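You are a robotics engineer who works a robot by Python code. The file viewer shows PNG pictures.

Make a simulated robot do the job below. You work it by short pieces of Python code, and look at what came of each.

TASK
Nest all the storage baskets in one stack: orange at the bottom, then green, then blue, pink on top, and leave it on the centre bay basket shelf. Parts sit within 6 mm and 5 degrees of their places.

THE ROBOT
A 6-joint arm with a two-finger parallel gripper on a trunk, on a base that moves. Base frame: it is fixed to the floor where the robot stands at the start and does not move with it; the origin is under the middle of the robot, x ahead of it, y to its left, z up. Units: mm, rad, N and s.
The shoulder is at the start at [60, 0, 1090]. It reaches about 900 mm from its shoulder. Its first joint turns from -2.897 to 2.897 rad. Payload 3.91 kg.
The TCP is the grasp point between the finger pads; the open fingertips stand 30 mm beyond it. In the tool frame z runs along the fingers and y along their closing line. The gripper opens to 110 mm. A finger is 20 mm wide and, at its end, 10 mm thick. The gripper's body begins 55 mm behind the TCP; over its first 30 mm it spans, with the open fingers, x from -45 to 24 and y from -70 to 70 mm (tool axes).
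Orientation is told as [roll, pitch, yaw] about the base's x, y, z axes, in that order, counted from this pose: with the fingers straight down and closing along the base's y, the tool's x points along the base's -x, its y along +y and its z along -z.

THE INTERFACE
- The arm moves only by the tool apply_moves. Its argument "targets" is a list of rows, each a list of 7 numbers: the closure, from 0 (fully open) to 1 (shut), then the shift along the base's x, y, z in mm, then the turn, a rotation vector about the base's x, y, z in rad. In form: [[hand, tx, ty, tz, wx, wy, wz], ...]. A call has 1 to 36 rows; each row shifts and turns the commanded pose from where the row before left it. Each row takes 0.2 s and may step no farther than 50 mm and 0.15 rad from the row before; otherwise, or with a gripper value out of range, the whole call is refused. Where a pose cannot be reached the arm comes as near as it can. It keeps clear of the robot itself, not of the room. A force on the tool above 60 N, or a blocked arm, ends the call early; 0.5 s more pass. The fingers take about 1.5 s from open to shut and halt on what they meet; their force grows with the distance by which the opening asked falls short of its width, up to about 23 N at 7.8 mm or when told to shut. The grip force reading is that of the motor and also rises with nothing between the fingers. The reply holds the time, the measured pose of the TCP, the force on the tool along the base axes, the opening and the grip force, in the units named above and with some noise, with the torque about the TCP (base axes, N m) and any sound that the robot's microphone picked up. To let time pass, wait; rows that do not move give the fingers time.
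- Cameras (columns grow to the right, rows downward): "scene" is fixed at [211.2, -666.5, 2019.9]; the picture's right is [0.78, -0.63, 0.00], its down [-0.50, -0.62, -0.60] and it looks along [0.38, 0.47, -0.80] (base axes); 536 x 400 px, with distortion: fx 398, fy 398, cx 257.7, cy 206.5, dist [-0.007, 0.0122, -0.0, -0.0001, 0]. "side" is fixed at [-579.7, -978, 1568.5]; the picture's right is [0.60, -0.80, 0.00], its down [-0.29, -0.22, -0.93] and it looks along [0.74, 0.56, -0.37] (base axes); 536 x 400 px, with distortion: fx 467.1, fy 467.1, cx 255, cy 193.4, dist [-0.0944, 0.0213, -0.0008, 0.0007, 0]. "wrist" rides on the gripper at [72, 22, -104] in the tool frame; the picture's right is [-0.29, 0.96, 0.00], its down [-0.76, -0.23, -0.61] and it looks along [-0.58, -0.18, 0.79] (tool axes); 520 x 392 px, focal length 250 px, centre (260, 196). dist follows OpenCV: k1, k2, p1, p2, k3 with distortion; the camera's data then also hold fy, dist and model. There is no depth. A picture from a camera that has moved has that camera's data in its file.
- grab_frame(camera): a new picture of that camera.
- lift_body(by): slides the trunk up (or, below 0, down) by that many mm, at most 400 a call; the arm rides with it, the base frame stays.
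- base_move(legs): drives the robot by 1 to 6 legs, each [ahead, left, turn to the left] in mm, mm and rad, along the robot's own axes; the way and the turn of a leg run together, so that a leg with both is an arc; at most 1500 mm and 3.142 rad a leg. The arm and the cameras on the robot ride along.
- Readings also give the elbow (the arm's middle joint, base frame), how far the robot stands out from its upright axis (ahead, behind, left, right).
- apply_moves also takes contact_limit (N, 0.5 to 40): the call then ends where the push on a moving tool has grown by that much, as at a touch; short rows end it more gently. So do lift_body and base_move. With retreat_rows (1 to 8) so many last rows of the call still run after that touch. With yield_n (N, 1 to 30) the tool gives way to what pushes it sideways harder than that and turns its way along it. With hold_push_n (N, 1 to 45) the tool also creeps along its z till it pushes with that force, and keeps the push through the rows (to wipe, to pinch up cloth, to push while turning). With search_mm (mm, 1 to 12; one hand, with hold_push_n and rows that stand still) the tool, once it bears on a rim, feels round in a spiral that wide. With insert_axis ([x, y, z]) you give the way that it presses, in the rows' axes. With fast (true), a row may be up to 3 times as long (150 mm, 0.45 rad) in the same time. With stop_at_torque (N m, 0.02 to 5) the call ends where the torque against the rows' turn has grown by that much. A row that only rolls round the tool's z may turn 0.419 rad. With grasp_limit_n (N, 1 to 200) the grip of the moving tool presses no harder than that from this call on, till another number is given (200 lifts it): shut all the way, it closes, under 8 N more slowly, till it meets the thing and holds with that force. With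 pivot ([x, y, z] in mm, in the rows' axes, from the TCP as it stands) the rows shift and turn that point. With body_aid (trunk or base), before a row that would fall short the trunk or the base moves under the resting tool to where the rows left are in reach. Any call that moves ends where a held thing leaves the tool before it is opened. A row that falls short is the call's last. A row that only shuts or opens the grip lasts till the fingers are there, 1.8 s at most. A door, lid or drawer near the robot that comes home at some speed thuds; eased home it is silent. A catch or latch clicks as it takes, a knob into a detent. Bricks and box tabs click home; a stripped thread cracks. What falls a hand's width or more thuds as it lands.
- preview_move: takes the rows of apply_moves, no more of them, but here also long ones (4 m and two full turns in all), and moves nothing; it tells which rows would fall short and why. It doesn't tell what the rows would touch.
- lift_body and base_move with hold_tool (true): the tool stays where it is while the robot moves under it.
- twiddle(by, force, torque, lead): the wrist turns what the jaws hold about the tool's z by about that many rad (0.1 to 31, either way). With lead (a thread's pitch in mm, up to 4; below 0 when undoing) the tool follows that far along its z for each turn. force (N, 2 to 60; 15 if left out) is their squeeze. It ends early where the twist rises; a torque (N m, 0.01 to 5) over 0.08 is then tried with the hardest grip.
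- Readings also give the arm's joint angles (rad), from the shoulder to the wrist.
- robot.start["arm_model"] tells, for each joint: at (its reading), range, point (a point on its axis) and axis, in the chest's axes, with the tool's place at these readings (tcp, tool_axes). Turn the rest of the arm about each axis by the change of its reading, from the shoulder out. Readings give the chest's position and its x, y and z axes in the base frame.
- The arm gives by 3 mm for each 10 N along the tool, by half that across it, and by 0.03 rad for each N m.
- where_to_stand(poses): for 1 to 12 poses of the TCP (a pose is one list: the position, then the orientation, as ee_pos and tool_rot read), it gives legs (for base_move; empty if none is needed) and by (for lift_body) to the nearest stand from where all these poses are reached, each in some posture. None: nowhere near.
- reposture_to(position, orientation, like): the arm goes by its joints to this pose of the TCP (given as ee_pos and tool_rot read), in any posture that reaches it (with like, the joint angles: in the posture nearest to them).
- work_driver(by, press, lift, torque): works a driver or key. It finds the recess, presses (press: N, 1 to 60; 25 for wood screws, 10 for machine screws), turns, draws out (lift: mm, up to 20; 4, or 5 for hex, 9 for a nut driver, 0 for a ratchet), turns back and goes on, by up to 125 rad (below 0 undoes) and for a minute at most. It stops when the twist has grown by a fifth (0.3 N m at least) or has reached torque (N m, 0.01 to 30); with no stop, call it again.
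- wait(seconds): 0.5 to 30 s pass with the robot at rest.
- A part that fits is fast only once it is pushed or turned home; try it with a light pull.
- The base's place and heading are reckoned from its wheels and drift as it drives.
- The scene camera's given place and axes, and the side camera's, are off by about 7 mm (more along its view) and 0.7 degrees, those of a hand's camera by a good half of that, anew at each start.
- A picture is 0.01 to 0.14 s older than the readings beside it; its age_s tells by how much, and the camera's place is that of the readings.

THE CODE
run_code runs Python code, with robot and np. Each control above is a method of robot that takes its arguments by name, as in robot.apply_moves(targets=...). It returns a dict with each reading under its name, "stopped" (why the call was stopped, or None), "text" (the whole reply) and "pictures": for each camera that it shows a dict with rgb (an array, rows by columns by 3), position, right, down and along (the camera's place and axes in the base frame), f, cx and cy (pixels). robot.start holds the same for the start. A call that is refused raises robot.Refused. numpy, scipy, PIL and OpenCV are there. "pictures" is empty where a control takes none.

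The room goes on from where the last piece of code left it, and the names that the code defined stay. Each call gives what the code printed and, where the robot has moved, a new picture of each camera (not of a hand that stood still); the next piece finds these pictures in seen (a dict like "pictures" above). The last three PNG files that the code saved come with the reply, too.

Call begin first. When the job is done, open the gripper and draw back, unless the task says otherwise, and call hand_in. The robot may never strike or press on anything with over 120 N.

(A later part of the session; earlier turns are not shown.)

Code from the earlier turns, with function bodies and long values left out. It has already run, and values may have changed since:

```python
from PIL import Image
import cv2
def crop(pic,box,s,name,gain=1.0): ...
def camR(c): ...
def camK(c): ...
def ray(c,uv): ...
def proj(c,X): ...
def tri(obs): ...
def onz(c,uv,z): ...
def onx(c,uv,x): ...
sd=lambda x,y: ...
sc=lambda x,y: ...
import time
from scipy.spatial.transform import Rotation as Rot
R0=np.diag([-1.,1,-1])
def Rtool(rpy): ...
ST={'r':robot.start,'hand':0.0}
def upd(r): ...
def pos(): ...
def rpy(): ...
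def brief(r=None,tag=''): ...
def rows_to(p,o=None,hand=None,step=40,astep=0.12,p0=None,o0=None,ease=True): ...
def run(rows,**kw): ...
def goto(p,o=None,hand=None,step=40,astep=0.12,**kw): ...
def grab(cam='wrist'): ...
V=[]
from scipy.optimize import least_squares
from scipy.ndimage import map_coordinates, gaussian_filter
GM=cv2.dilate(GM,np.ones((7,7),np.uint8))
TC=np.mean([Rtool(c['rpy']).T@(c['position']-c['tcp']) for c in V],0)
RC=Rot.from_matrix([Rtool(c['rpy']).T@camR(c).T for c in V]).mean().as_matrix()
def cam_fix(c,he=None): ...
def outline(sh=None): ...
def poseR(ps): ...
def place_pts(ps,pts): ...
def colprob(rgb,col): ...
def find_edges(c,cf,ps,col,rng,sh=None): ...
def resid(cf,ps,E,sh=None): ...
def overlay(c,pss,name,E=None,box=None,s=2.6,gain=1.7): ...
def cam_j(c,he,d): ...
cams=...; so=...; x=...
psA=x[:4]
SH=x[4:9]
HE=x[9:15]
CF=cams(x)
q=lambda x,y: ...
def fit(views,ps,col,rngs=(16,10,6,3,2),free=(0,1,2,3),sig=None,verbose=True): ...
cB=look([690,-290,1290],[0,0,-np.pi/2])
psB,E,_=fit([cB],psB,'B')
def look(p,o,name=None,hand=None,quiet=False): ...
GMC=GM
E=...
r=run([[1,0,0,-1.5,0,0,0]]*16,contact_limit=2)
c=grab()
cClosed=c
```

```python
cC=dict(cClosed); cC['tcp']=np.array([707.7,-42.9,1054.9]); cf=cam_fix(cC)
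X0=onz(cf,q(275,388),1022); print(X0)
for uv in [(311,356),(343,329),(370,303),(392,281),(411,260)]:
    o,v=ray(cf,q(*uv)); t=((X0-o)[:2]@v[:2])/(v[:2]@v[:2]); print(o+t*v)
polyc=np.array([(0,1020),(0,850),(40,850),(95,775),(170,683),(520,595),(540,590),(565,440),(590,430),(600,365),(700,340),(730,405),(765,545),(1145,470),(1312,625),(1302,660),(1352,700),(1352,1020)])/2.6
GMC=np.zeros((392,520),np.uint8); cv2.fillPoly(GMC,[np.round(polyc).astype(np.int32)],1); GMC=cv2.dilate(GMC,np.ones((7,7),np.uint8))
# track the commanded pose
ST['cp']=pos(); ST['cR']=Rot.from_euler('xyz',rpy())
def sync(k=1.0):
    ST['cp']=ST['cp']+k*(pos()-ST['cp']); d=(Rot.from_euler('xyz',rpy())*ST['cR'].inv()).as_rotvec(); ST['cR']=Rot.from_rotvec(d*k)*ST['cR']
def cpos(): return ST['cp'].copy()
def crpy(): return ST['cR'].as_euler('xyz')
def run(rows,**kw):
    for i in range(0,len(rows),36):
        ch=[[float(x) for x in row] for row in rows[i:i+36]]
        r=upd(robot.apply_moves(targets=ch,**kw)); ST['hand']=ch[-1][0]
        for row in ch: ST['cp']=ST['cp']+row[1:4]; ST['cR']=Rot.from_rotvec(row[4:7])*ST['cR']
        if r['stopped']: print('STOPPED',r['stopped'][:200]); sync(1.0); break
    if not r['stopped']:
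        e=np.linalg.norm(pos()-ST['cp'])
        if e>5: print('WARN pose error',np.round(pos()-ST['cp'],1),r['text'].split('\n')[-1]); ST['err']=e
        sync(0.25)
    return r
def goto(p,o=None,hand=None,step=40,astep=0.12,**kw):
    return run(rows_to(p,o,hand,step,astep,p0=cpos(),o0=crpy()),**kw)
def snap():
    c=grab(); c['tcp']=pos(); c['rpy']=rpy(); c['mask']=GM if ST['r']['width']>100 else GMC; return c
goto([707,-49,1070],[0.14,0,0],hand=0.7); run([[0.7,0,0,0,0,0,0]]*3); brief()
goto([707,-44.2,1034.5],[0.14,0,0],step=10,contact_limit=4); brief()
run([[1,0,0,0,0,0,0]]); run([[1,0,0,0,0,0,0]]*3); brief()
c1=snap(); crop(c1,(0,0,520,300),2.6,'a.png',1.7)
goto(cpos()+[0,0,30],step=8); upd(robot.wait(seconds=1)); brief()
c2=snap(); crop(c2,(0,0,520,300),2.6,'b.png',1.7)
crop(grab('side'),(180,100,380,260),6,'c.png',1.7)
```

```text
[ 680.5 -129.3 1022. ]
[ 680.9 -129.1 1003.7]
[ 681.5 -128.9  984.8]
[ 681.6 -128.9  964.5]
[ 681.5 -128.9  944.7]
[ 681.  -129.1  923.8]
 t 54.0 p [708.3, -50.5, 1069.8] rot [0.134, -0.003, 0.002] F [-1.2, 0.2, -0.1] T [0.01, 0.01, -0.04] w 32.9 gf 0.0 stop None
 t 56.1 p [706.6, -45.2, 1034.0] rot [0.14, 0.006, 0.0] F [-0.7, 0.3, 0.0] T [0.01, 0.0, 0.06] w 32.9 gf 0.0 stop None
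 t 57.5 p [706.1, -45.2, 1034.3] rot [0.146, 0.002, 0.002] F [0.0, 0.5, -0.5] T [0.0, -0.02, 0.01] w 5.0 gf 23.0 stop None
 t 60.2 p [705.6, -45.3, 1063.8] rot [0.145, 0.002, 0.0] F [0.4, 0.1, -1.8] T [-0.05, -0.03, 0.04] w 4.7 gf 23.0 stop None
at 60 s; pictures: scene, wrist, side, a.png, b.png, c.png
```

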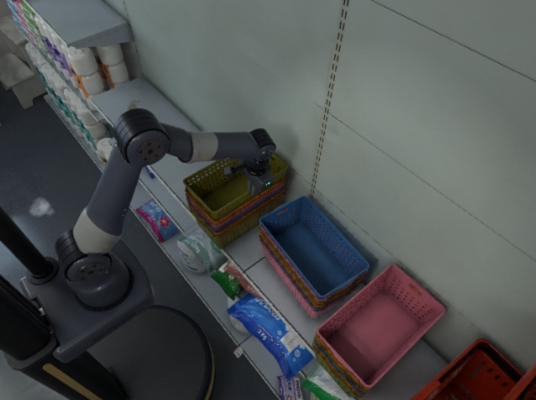

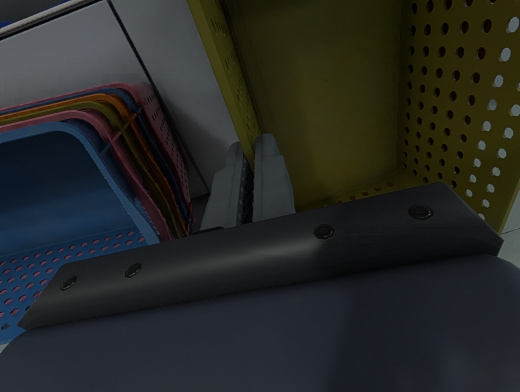

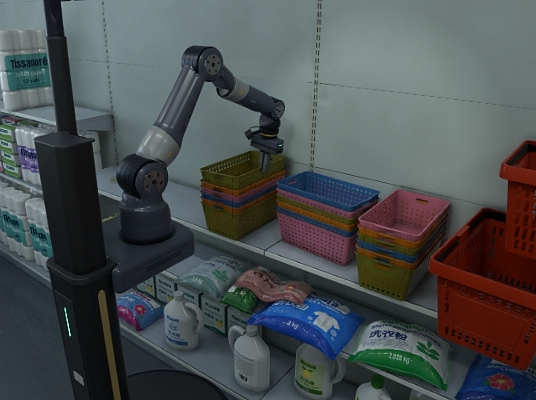

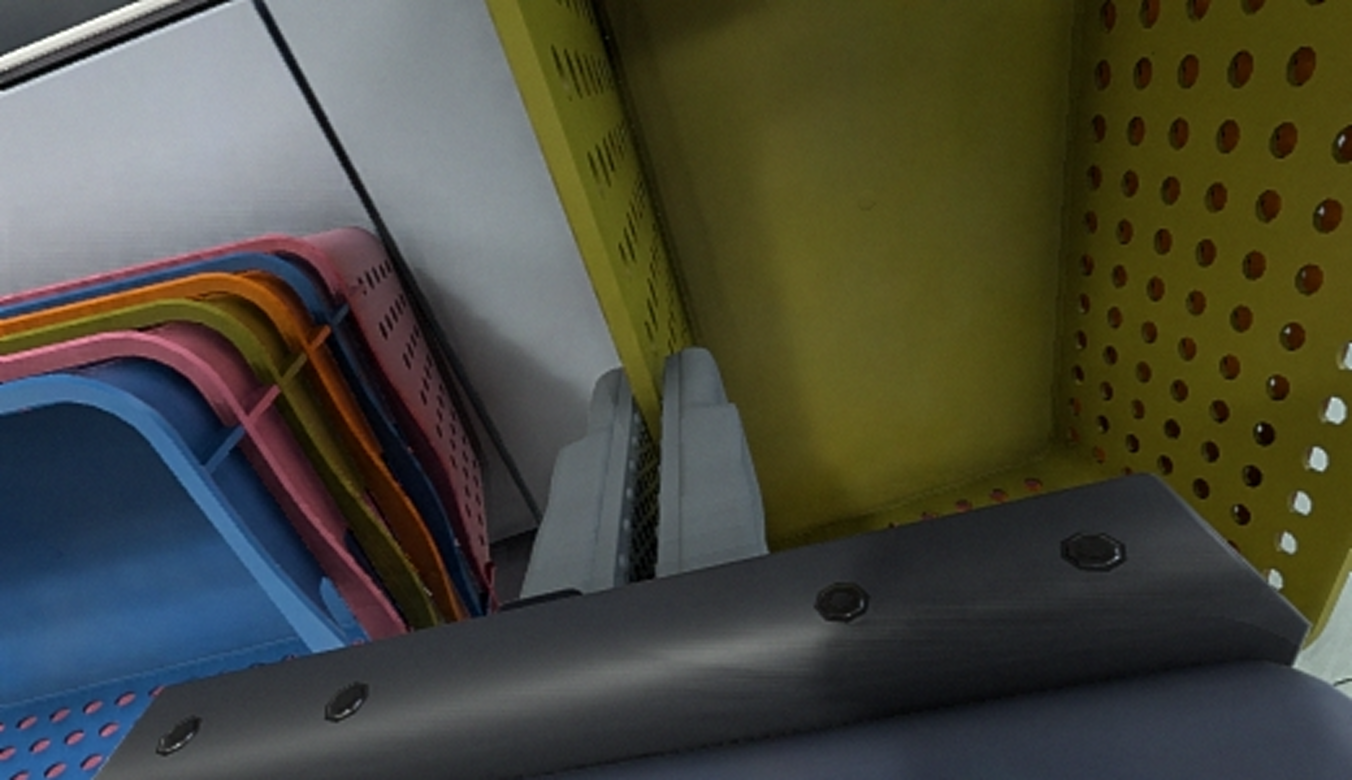

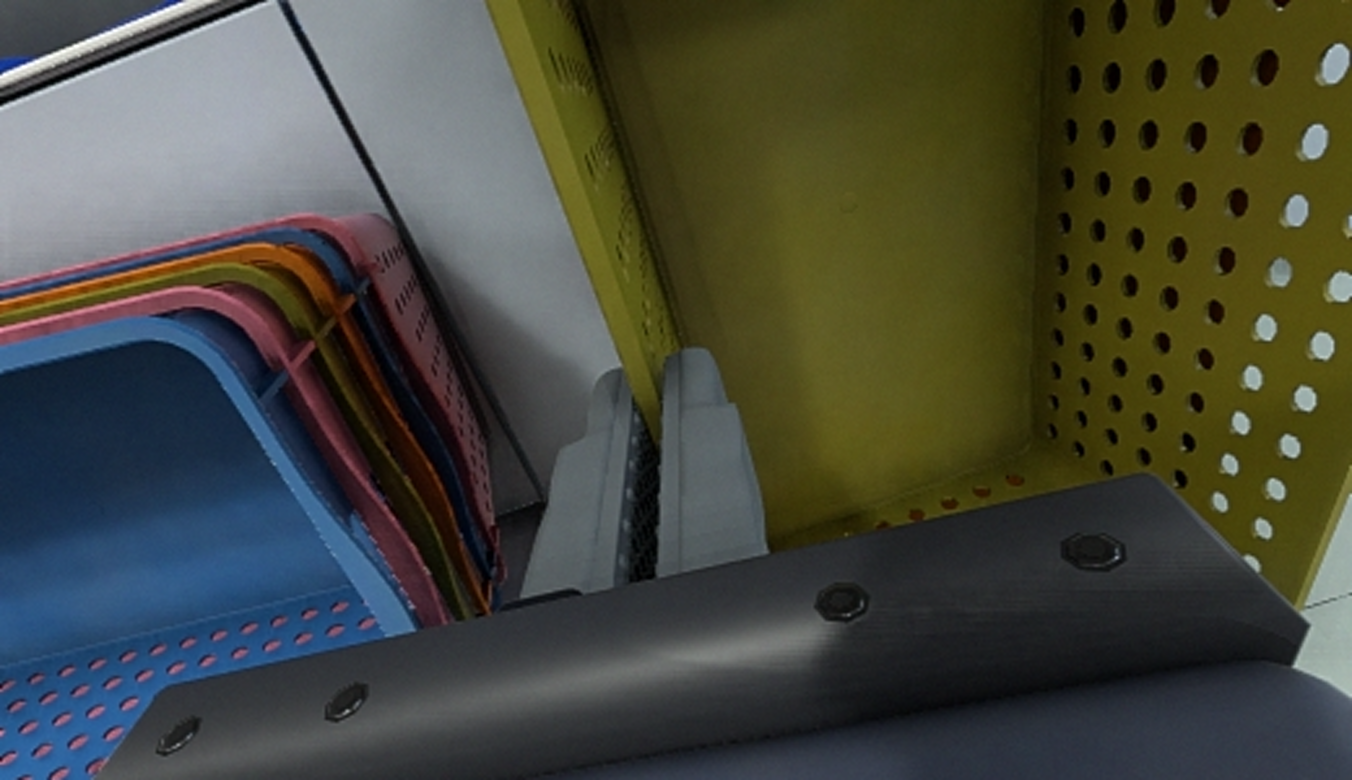

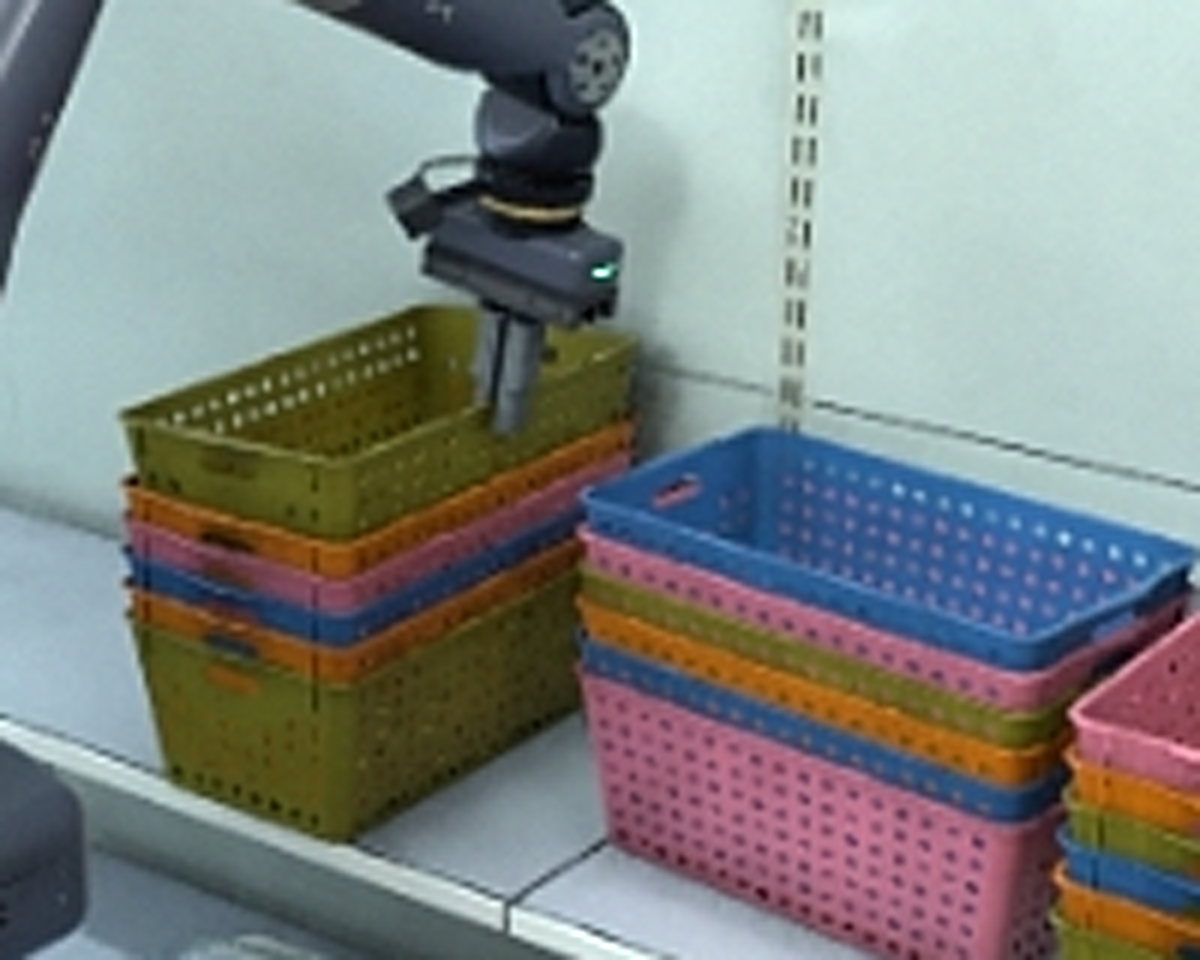

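```python
def toolR(o=None): return Rtool(crpy() if o is None else o)
GP=np.array([0,0,12.5])   # rim point in tool frame
def go_rim(rimp,o,**kw): return goto(np.array(rimp,float)-Rtool(o)@GP,o,**kw)
rim=cpos()+toolR()@GP; print(rim)
go_rim(rim+[0,0,5],[0.19,0,0],step=8,astep=0.03)
go_rim(rim+[-5,0,100],[0.19,0,0],step=12); upd(robot.wait(seconds=2)); brief()
c3=snap(); crop(c3,(0,0,520,300),2.6,'a.png',1.7)
s3=grab('side'); crop(s3,(180,80,380,260),6,'c.png',1.7)
t3=grab('scene'); crop(t3,(150,90,350,270),6,'b.png',1.7)
```

```text
[ 706.3  -43.1 1051.9]
 t 66.1 p [702.1, -45.6, 1165.0] rot [0.188, -0.004, 0.001] F [0.2, 0.3, -1.5] T [-0.08, 0.0, 0.0] w 4.8 gf 22.6 stop None
at 66 s; pictures: scene, wrist, side, a.png, c.png, b.png
```

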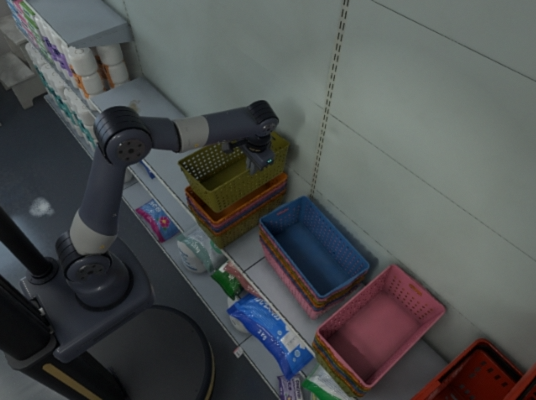

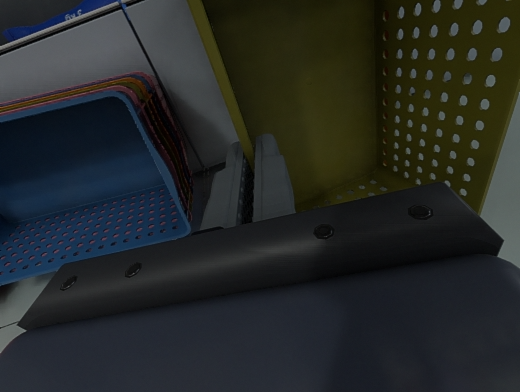

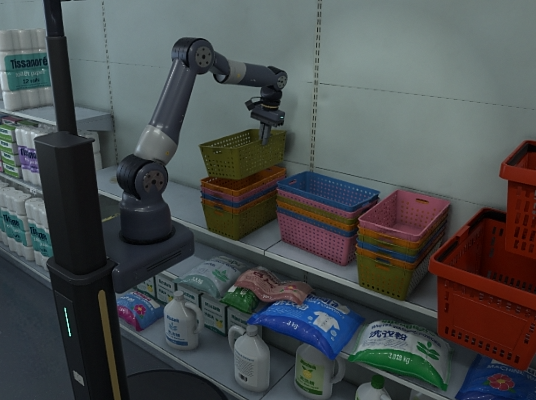

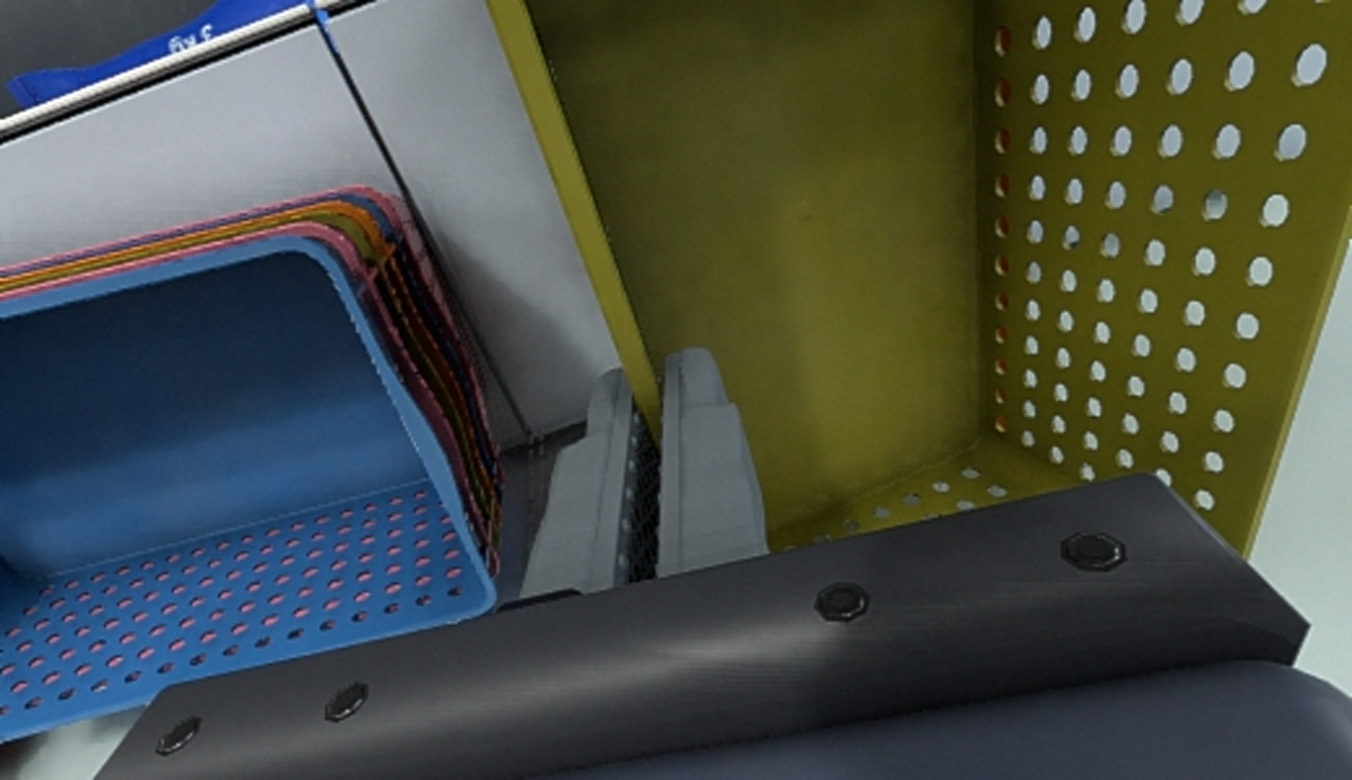

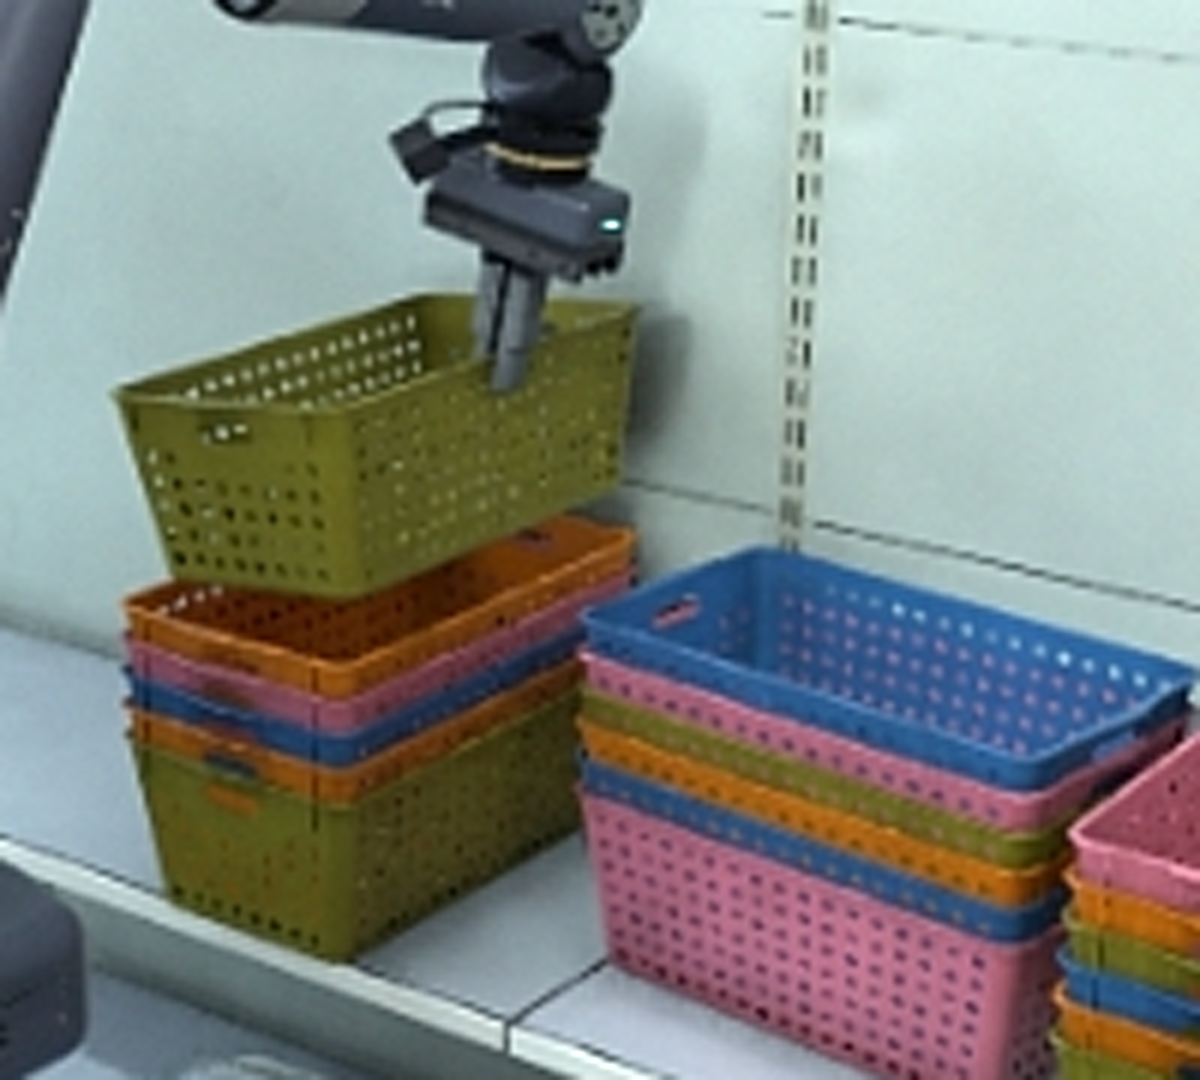

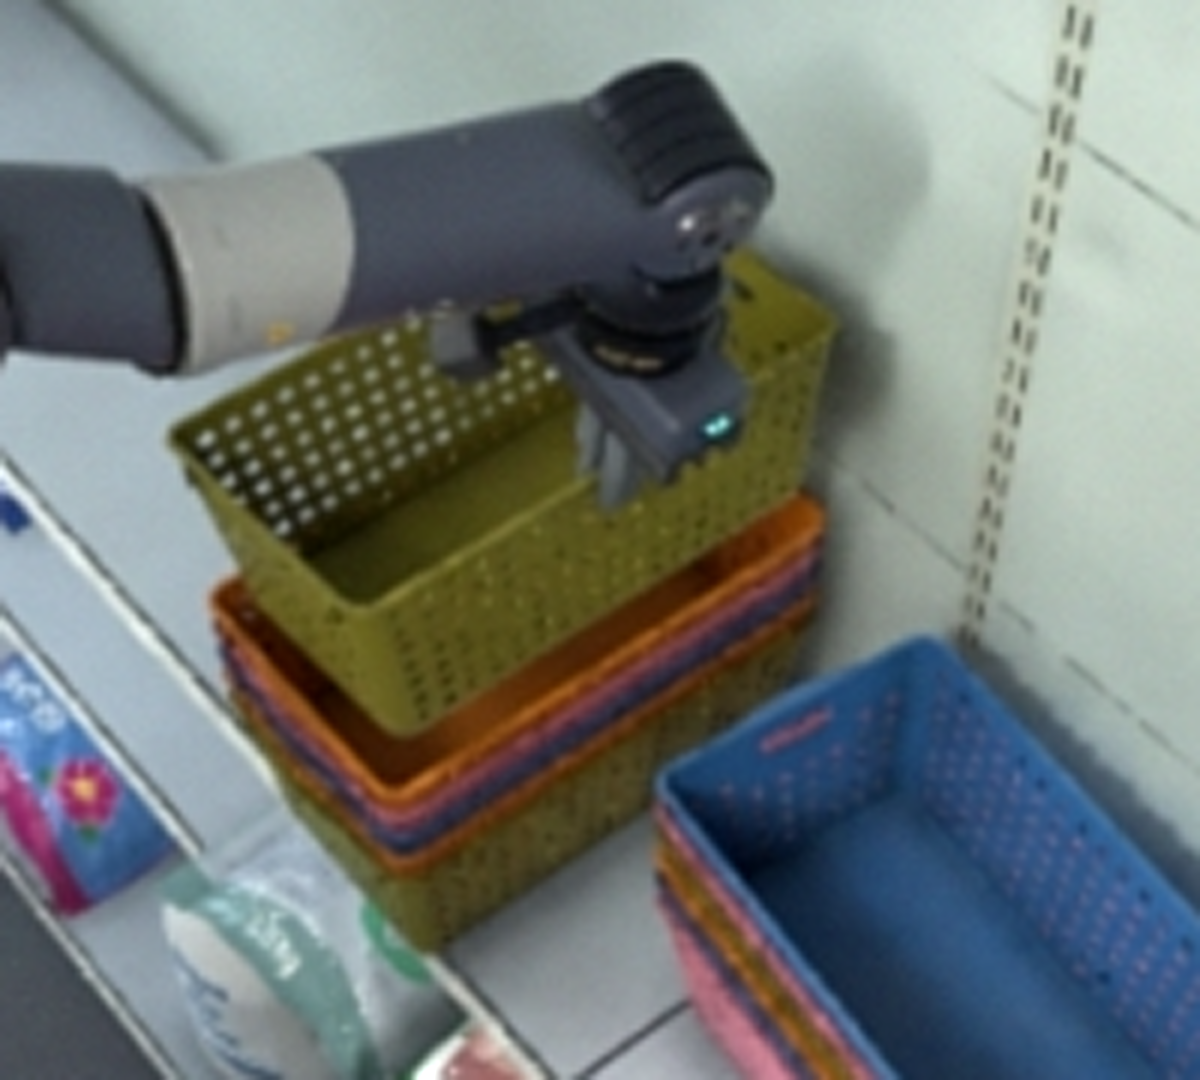

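```python
polyh=np.array([(0,1020),(0,850),(40,850),(95,775),(170,683),(500,600),(522,590),(555,445),(585,432),(592,372),(700,340),(740,405),(772,545),(1145,470),(1312,625),(1302,660),(1352,700),(1352,1020)])/2.6
GMC=np.zeros((392,520),np.uint8); cv2.fillPoly(GMC,[np.round(polyh).astype(np.int32)],1); GMC=cv2.dilate(GMC,np.ones((7,7),np.uint8))
# "hand frame" H: = base axes when the tool points straight down with yaw 0; origin at TCP
def camH(c):
    Rn=R0@Rot.from_rotvec(HE[3:]).as_matrix()@RC
    d={k:v for k,v in c.items() if k not in('tcp',)}; d['position']=R0@(TC+HE[:3]); d['right'],d['down'],d['along']=Rn.T; d['mask']=GMC; return d
def held_pose(v,side=1):
    # v: sag(roll), pitch, rim z, rim y, yaw ; returns pose in H
    ps=np.array([0,0,0,v[4],v[0],v[1]]); g=np.array([0,-side*(SH[1]/2-3),0])
    ps[:3]=np.array([0,v[3],v[2]])-poseR(ps)@g; return ps
def fit_held(c,col,sag0=-0.35,z0=-12.5,name=None,verbose=True):
    ch=camH(c); best=None
    for s in np.arange(sag0-0.24,sag0+0.25,0.03):
        E=find_edges(ch,ch,held_pose([s,0,z0,0,0]),col,4)
        far=outline()[0][E[:,0].astype(int),1]>0
        sc_=np.exp(-(resid(ch,held_pose([s,0,z0,0,0]),E)[far]/4)**2).sum() if len(E) else 0
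        # the far rim is the outermost edge: prefer the least sag among equals
        if best is None or sc_>best[0]*0.8 and sc_>2: best=(max(sc_,best[0] if best else 0),s)
    v0=np.array([best[1],0,z0,0,0]); v=v0.copy()
    for rng in (7,4,2.5):
        E=find_edges(ch,ch,held_pose(v),col,rng)
        so=least_squares(lambda v:np.r_[(resid(ch,held_pose(v),E)-0.3)/0.5,(v-v0)/[.3,.05,1.5,1.0,.01]],v,loss='soft_l1',x_scale=[.01,.01,1,1,.01]); v=so.x
    r=resid(ch,held_pose(v),E); far=outline()[0][E[:,0].astype(int),1]>0
    if verbose: print('held',np.round(v,3).tolist(),'n near/far',int((~far).sum()),int(far.sum()),'rms',round(float(np.sqrt(np.mean(r**2))),2))
    if name: overlay(ch,[held_pose(v)],name,E)
    return v,int(far.sum())
for c,s in ((c1,-0.14),(c2,-0.2),(c3,-0.35)): v,_=fit_held(c,'G',s,name='a.png')
upd(robot.wait(seconds=5)); c4=snap(); v,_=fit_held(c4,'G',name='b.png'); brief()
```

```text
held [-0.349, -0.029, -12.822, 0.835, 0.003] n near/far 7 7 rms 0.69
held [-0.384, -0.005, -12.817, 0.81, -0.001] n near/far 7 10 rms 0.98
held [-0.285, 0.032, -12.852, 0.964, -0.009] n near/far 7 12 rms 0.74
held [-0.287, 0.03, -12.851, 0.959, -0.009] n near/far 7 12 rms 0.73
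 t 71.1 p [702.1, -45.6, 1165.0] rot [0.188, -0.004, 0.001] F [0.8, -0.2, -1.8] T [-0.08, -0.02, 0.0] w 5.1 gf 22.8 stop None
at 71 s; pictures: scene, wrist, side, a.png, b.png
```

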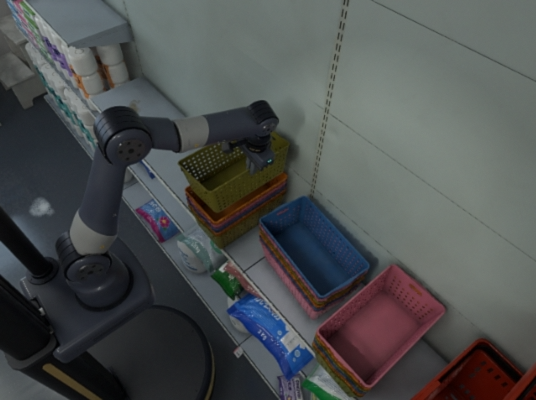

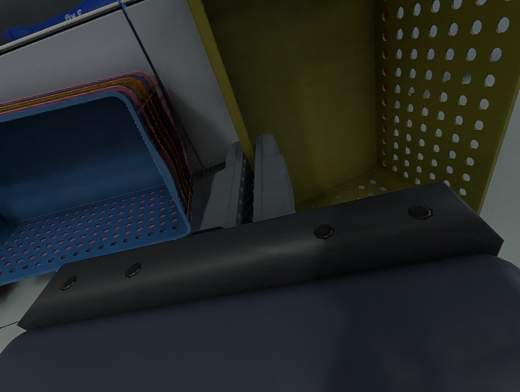

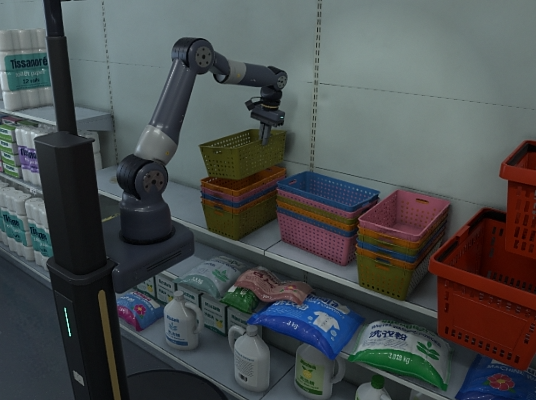

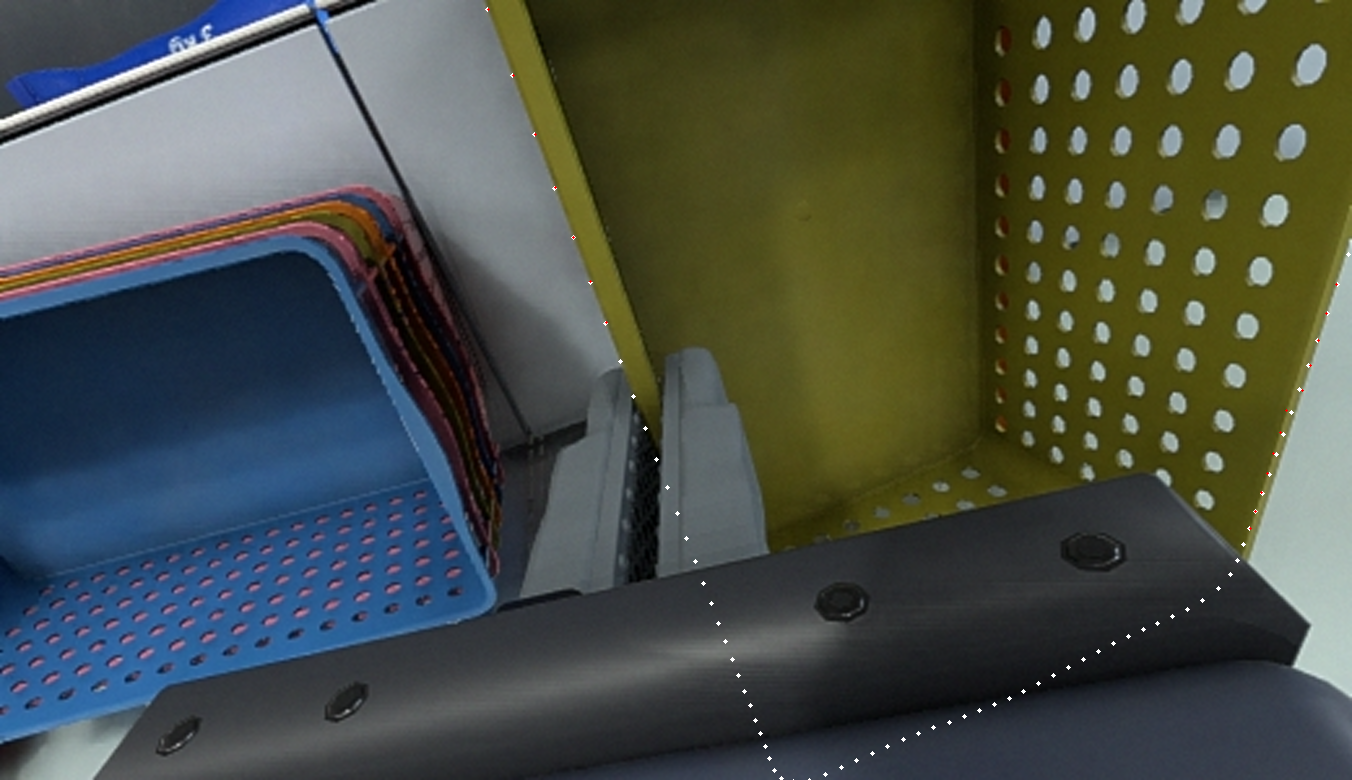

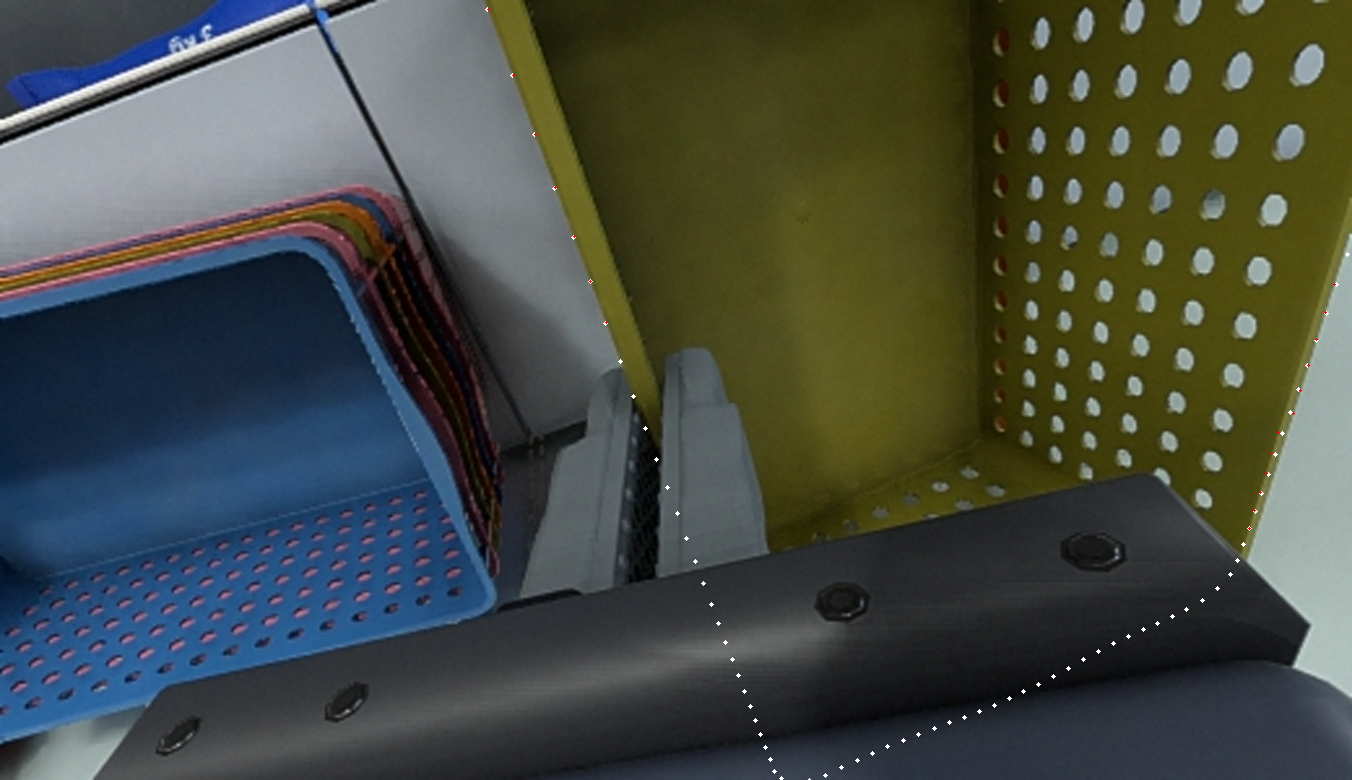

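```python
import heapq
rk={'O':0,'G':1,'B':2,'P':3}; goal='OOOOOGGGGGBBBBPPPP'
def hh(s):
    h=0
    for st in s[:4]:
        m=9
        for ch in st:
            h+=1+(rk[ch]>m); m=min(m,rk[ch])
    return h
def search(s0,pen):
    pq=[(hh(s0),0,0,s0,())]; seen_={s0:0}; n=0
    while pq:
        f,_,g,s,path=heapq.heappop(pq); n+=1
        if s[4]==goal: return g,path,n
        if g>seen_[s]+1e-9: continue
        if n>400000: return None
        for i in range(4):
            if not s[i] or (not path and i!=0): continue
            ch=s[i][-1]
            for j in range(5):
                if j==i or (j==4 and goal[len(s[4])]!=ch): continue
                t=list(s); t[i]=s[i][:-1]; t[j]=s[j]+ch; t=tuple(t); g2=round(g+1+pen[j],3)
                if g2<seen_.get(t,1e9): seen_[t]=g2; heapq.heappush(pq,(round(g2+hh(t),3),hh(t),g2,t,path+(ch+':'+'ABCTF'[i]+'>'+'ABCTF'[j],)))
s0=('GOPBOG'[::-1],'BPGOBP'[::-1],'POGBOG'[::-1],'','')
for pen in ([0,0,0,0,0],[.3,0,.6,0,0]):
    print(search(s0,pen))
```

```text
(29, ('G:A>B', 'O:A>F', 'P:A>T', 'P:C>T', 'B:A>T', 'O:A>F', 'O:C>F', 'G:C>A', 'B:C>T', 'O:C>F', 'G:B>C', 'B:B>T', 'P:B>T', 'G:B>T', 'O:B>F', 'G:A>F', 'G:A>F', 'G:C>F', 'G:C>F', 'G:T>F', 'B:B>F', 'P:T>C', 'B:T>F', 'B:T>F', 'B:T>F', 'P:B>F', 'P:C>F', 'P:T>F', 'P:T>F'), 126)
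(29.3, ('G:A>B', 'O:A>F', 'P:A>T', 'P:C>T', 'B:A>T', 'O:A>F', 'O:C>F', 'G:B>A', 'B:B>T', 'P:B>T', 'G:B>T', 'O:B>F', 'G:C>T', 'B:C>B', 'O:C>F', 'G:A>F', 'G:A>F', 'G:C>F', 'G:T>F', 'G:T>F', 'B:B>F', 'B:B>F', 'P:T>B', 'B:T>F', 'B:T>F', 'P:B>F', 'P:B>F', 'P:T>F', 'P:T>F'), 520)
at 71 s; pictures: none, as the robot has not moved
```

```python
def search(s0,pen,ct=0.5):
    pq=[(hh(s0),0,0,s0,())]; seen_={s0:0}; n=0
    while pq:
        f,_,g,s,path=heapq.heappop(pq); n+=1
        if s[4]==goal: return g,' '.join(path),n
        if g>seen_[s]+1e-9: continue
        if n>300000: return None
        for i in range(4):
            if not s[i] or (not path and i!=0): continue
            if i==2 and len(s[1])>len(s[2]): continue
            ch=s[i][-1]
            for j in range(5):
                if j==i or (j==4 and goal[len(s[4])]!=ch): continue
                if j==2 and len(s[1])-(i==1)>len(s[2])+1: continue
                t=list(s); t[i]=s[i][:-1]; t[j]=s[j]+ch; t=tuple(t); g2=round(g+1+pen[j]+(ct if {i,j}=={2,3} else 0),3)
                if g2<seen_.get(t,1e9): seen_[t]=g2; heapq.heappush(pq,(round(g2+hh(t),3),hh(t),g2,t,path+(ch+':'+'ABCTF'[i]+'>'+'ABCTF'[j],)))
for pen,ct in (([0,0,0,0,0],0),([.2,0,1,0,0],0.2),([.5,0,2,0,0],0.2)):
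    print(search(s0,pen,ct))
```

```text
(30, 'G:A>C O:A>F P:A>T B:A>T O:A>F B:B>T G:C>T G:A>T P:B>A G:B>T O:B>F P:C>A O:C>F G:C>T B:C>A O:C>F G:T>F G:T>F G:T>F G:T>F B:B>T G:C>F B:A>F B:T>F B:T>F B:T>F P:A>F P:A>F P:B>F P:T>F', 743)
(31.8, 'G:A>B O:A>F P:A>T B:A>T O:A>F G:B>T G:A>T P:C>A B:B>A O:C>F P:B>T G:B>T O:B>F B:B>A G:C>B B:C>A O:C>F G:B>F G:C>F G:T>F P:T>B G:T>F G:T>F B:A>F B:A>F B:A>F B:T>F P:A>F P:B>F P:B>F P:T>F', 16388)
(32.4, 'G:A>B O:A>F P:A>T B:A>T O:A>F G:B>A B:B>T P:B>T G:B>A O:B>F B:B>T P:C>T O:C>F G:C>B B:C>T O:C>F G:A>F G:A>F G:A>F G:B>F G:C>F B:T>F P:T>B B:T>F P:T>B B:T>F B:T>F P:B>F P:B>F P:B>F P:T>F', 17105)
at 71 s; pictures: none, as the robot has not moved
```

```python
from scipy import ndimage as ndi
def blobs(c,col,thr=0.9):
    im=np.sqrt(c['rgb'].astype(np.float32)+4); im=gaussian_filter(im,(0.6,0.6,0))
    u8=np.clip(im*15,0,255).astype(np.uint8); bg=cv2.medianBlur(u8,25).astype(np.float32)/15
    d=np.linalg.norm(im-bg,axis=2)
    bgp=colprob(np.clip(bg**2-4,0,255),col)
    m=(d>thr)&(GMC==0); m=ndi.binary_opening(m,np.ones((2,2))); m=ndi.binary_fill_holes(m)
    lab,n=ndi.label(m); out=[]
    for i,s in enumerate(ndi.find_objects(lab)):
        mm=lab[s]==i+1; a=mm.sum(); h,w=mm.shape
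        if a<5 or a>330 or h>26 or w>26 or a<0.45*h*w or s[0].start==0 or s[1].start==0 or s[1].stop>=519: continue
        yy,xx=np.nonzero(mm); y=yy.mean()+s[0].start; x=xx.mean()+s[1].start
        if bgp[int(y),int(x)]>0.3: out.append((x,y,a))
    return np.array(out).reshape(-1,3)
def onwall(cf,ps,uv,s=1,y0=84.5,k=0.14):
    o,v=ray(cf,uv); R=poseR(ps); o=R.T@(o-ps[:3]); v=R.T@v
    t=(y0+k*o[2]-s*o[1])/(s*v[1]-k*v[2]); return o+t*v
b=blobs(c4,'G'); ch=camH(c4); X=np.array([onwall(ch,held_pose([-0.287,0,-12.8,0.9,0]),u[:2]) for u in b])
X=X[(abs(X[:,0])<135)&(X[:,2]>-108)]
print(X[np.lexsort((X[:,0],np.round(X[:,2]/6)))][:,[0,2]].round(1).tolist())
cf=cam_fix(V[7]); g0=GMC; GMC=GM; b=blobs(V[7],'G',0.6); GMC=g0
X=np.array([onwall(cf,psA,u[:2],-1) for u in b]); X=X[(abs(X[:,0])<135)&(X[:,2]>-108)]
print(X[np.lexsort((X[:,0],np.round(X[:,2]/6)))][:,[0,2]].round(1).tolist())
cf=cam_fix(cC); b=blobs(cC,'G',0.6)
X=np.array([onwall(cf,psA,u[:2],1) for u in b]); X=X[(abs(X[:,0])<135)&(X[:,2]>-108)]
print(X[np.lexsort((X[:,0],np.round(X[:,2]/6)))][:,[0,2]].round(1).tolist())
```

```text
[[-29.0, -103.2], [-14.2, -103.3], [0.7, -103.1], [30.6, -103.4], [44.2, -101.5], [75.1, -102.8], [91.7, -104.4], [106.6, -104.7], [-30.1, -87.8], [-15.2, -87.6], [-0.0, -87.6], [15.0, -87.6], [30.1, -87.7], [45.3, -87.6], [60.5, -87.5], [75.4, -87.5], [90.4, -87.6], [105.5, -87.3], [120.9, -87.8], [-30.9, -73.2], [-15.6, -73.2], [-0.2, -72.9], [15.1, -73.0], [30.2, -73.1], [45.8, -73.0], [61.3, -73.0], [76.4, -73.0], [91.9, -73.1], [107.0, -72.9], [122.5, -73.1], [-15.8, -58.5], [-0.1, -58.5], [15.3, -58.6], [30.9, -58.5], [46.4, -58.5], [61.9, -58.1], [77.5, -58.4], [93.0, -58.4], [108.5, -58.2], [122.7, -59.0], [111.8, -46.2], [-16.0, -44.0], [-0.3, -44.0], [15.4, -43.8], [31.2, -43.9],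 [46.8, -43.8], [62.8, -43.9], [78.7, -43.8], [94.3, -44.0], [106.7, -36.4], [-16.3, -29.4], [-0.3, -29.4], [15.7, -29.5], [31.5, -29.4], [47.7, -29.3], [63.6, -29.3], [79.7, -29.2], [95.5, -29.1], [108.2, -28.2], [109.9, -21.3], [-16.7, -14.9], [-0.5, -14.9], [15.8, -14.9], [32.0, -14.8], [48.1, -14.8], [64.3, -14.7], [80.5, -14.7], [96.8, -14.7], [112.5, -14.3]]
[[-105.1, -83.8], [107.3, -84.3], [120.9, -86.4], [-15.5, -69.8], [77.9, -70.9], [63.4, -56.2], [-102.0, -48.4], [-126.6, -40.9], [-0.1, -40.7], [15.6, -41.7], [82.0, -41.3], [94.4, -42.0], [0.9, -27.6], [16.1, -27.1], [81.8, -28.1], [64.9, -26.8], [-96.8, -11.9], [-15.8, -11.3], [51.3, -10.8], [66.5, -10.8], [83.2, -11.1]]
[[-9.5, -106.3], [18.0, -102.9], [34.8, -104.9], [-22.6, -95.1], [-17.1, -96.2], [-3.7, -95.0], [6.2, -94.1], [12.7, -96.6], [27.2, -96.3], [42.2, -98.1], [71.8, -96.6], [20.7, -92.4], [-16.9, -82.2], [-1.8, -82.1], [13.3, -82.0], [28.2, -82.0], [43.2, -81.8], [57.9, -81.8], [73.0, -81.7], [88.1, -81.5], [103.4, -82.1], [118.5, -81.7], [48.7, -80.7], [-17.0, -67.9], [-1.8, -67.8], [13.5, -67.8], [28.6, -67.7], [43.9, -67.7], [59.3, -67.9], [74.3, -67.5], [89.3, -67.2], [104.8, -67.5], [118.7, -67.9], [-17.2, -53.7], [-1.7, -53.7], [13.8, -53.7], [29.3, -53.7], [44.7, -53.5], [60.2, -53.5], [75.6, -53.3], [91.1, -53.3], [106.2, -53.2], [121.6, -53.1], [-1.6, -39.5], [14.1, -39.3], [29.8, -39.3], [45.5, -39.2], [77.0, -39.1], [61.3, -39.0], [92.8, -38.9], [108.2, -38.9], [123.1, -38.6], [46.3, -25.0], [62.3, -24.9], [78.1, -24.7], [94.2, -24.8], [110.1, -24.5], [125.2, -24.6], [95.2, -9.8], [111.3, -9.9], [127.1, -9.5]]
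at 71 s; pictures: none, as the robot has not moved
```

```python
from scipy.spatial import cKDTree
HP=np.array([84.5,0.14,-11,14.4,15.85,0.16])
def holes(s,hp=None):
    y0,k,z0,dz,s0,ds=HP if hp is None else hp
    j,i=np.meshgrid(np.arange(7),np.arange(-8,9)); j=j.ravel(); i=i.ravel(); z=z0-dz*j
    return np.c_[i*(s0-ds*j),s*(y0+k*z),z]
def blobs_m(c,col,thr,mask):
    global GMC
    g0=GMC; GMC=mask
    try: return blobs(c,col,thr)
    finally: GMC=g0
data=[]
for c,cf,ss,m in ((V[7],CF[7],[-1],GM),(V[4],CF[4],[1],GM),(V[2],CF[2],[1,-1],GM),(V[1],CF[1],[1,-1],GM),(cC,cam_fix(cC),[1],GMC),(c1,cam_fix(c1),[1],GMC)):
    b=blobs_m(c,'G',0.6,m)
    for s in ss: data.append((cf,s,b))
hp=HP.copy()
for th in (3,2,1.5):
    M=[]
    for cf,s,b in data:
        uv=proj(cf,place_pts(psA,holes(s,hp))); d,i=cKDTree(uv).query(b[:,:2]); M.append((i[d<th],b[d<th,:2]))
    f=lambda hp:np.concatenate([(proj(cf,place_pts(psA,holes(s,hp)))[i]-u).ravel() for (cf,s,b),(i,u) in zip(data,M)])
    so=least_squares(f,hp,loss='soft_l1',x_scale=[1,.01,1,.1,.1,.02]); hp=so.x; print(np.round(hp,3).tolist(),[len(i) for i,u in M],np.sqrt(np.mean(so.fun**2)))
HP=hp
def held_pose(v,side=1):
    # v: sag (negative = far side down), pitch, rim z, rim y, yaw, x ; pose in H
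    ps=np.array([0,0,0,v[4],side*v[0],v[1]]); g=np.array([0,-side*(SH[1]/2-3),0])
    ps[:3]=np.array([v[5],v[3],v[2]])-poseR(ps)@g; return ps
def fit_held(c,col,side=1,z0=-13,sags=(-0.45,-0.1),name=None,verbose=True):
    ch=camH(c); b=blobs(c,col,0.7); Hs=holes(side); pts=outline()[0]
    def score(v,sg=1.5):
        uv=proj(ch,place_pts(held_pose(v,side),Hs)); d,_=cKDTree(uv).query(b[:,:2]); return np.exp(-(d/sg)**2).sum()
    cands=sorted([(-score([s,p,z0,0.8,0,x],2.5),s,p,x) for s in np.arange(sags[0],sags[1],0.01) for p in (-.03,0,.03) for x in (-3,0,3)])
    starts=[]
    for cnd in cands:
        if all(abs(cnd[1]-s[1])>0.03 for s in starts): starts.append(cnd)
        if len(starts)==4: break
    res=[]
    for _,s,p,x in starts:
        v=np.array([s,p,z0,0.8,0,x]); v0=np.array([s,0,z0,0.8,0,0])
        for th in (4,3,2,1.5):
            uv=proj(ch,place_pts(held_pose(v,side),Hs)); d,i=cKDTree(uv).query(b[:,:2]); i=i[d<th]; u=b[d<th,:2]
            E=find_edges(ch,ch,held_pose(v,side),col,th+1)
            f=lambda v:np.r_[(proj(ch,place_pts(held_pose(v,side),Hs))[i]-u).ravel()/0.8,(resid(ch,held_pose(v,side),E)-0.3)/0.5,(v-v0)/[.3,.06,1.5,1.0,.01,4]]
            v=least_squares(f,v,loss='soft_l1',x_scale=[.01,.01,1,1,.01,1],max_nfev=15).x
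        res.append((score(v)+np.exp(-resid(ch,held_pose(v,side),E)**2).sum(),v,len(i),E))
    res.sort(key=lambda r:-r[0]); sc_,v,n,E=res[0]
    alt=[(round(r[0]),round(r[1][0],2)) for r in res[1:] if abs(r[1][0]-v[0])>0.03][:1]
    if verbose: print('held',col,np.round(v,3).tolist(),'holes',n,'/',len(b),'score',round(sc_),'alt',alt)
    if name:
        im=overlay(ch,[held_pose(v,side)],None,E)
        for u in proj(ch,place_pts(held_pose(v,side),Hs)): cv2.circle(im,(int((u[0]+.5)*2.6),int((u[1]+.5)*2.6)),2,(255,0,0),-1)
        Image.fromarray(im).save(name)
    return v,sc_
t0=time.time()
for c in (c1,c2,c3,c4): v,_=fit_held(c,'G',name='a.png')
print(time.time()-t0)
```

```text
[85.037, 0.109, -12.042, 14.945, 16.152, 0.193] [20, 19, 31, 66, 8, 29, 45, 51] 0.8601750968406308
[85.264, 0.109, -12.575, 14.896, 16.261, 0.207] [19, 18, 32, 64, 21, 41, 50, 50] 0.7612184178363605
[85.184, 0.108, -12.794, 14.834, 16.287, 0.213] [17, 17, 29, 57, 17, 42, 37, 50] 0.690893838044466
held G [-0.152, -0.004, -11.593, 1.192, -0.001, -0.317] holes 54 / 78 score 58 alt []
held G [-0.197, -0.002, -11.583, 1.294, 0.001, 0.029] holes 58 / 81 score 62 alt []
held G [-0.307, -0.003, -11.718, 1.166, -0.002, -0.453] holes 56 / 76 score 62 alt [(46, np.float64(-0.35))]
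held G [-0.312, -0.003, -11.167, 1.384, -0.0, -0.284] holes 55 / 76 score 61 alt [(45, np.float64(-0.35))]
3.3813114166259766
at 71 s; pictures: a.png
```

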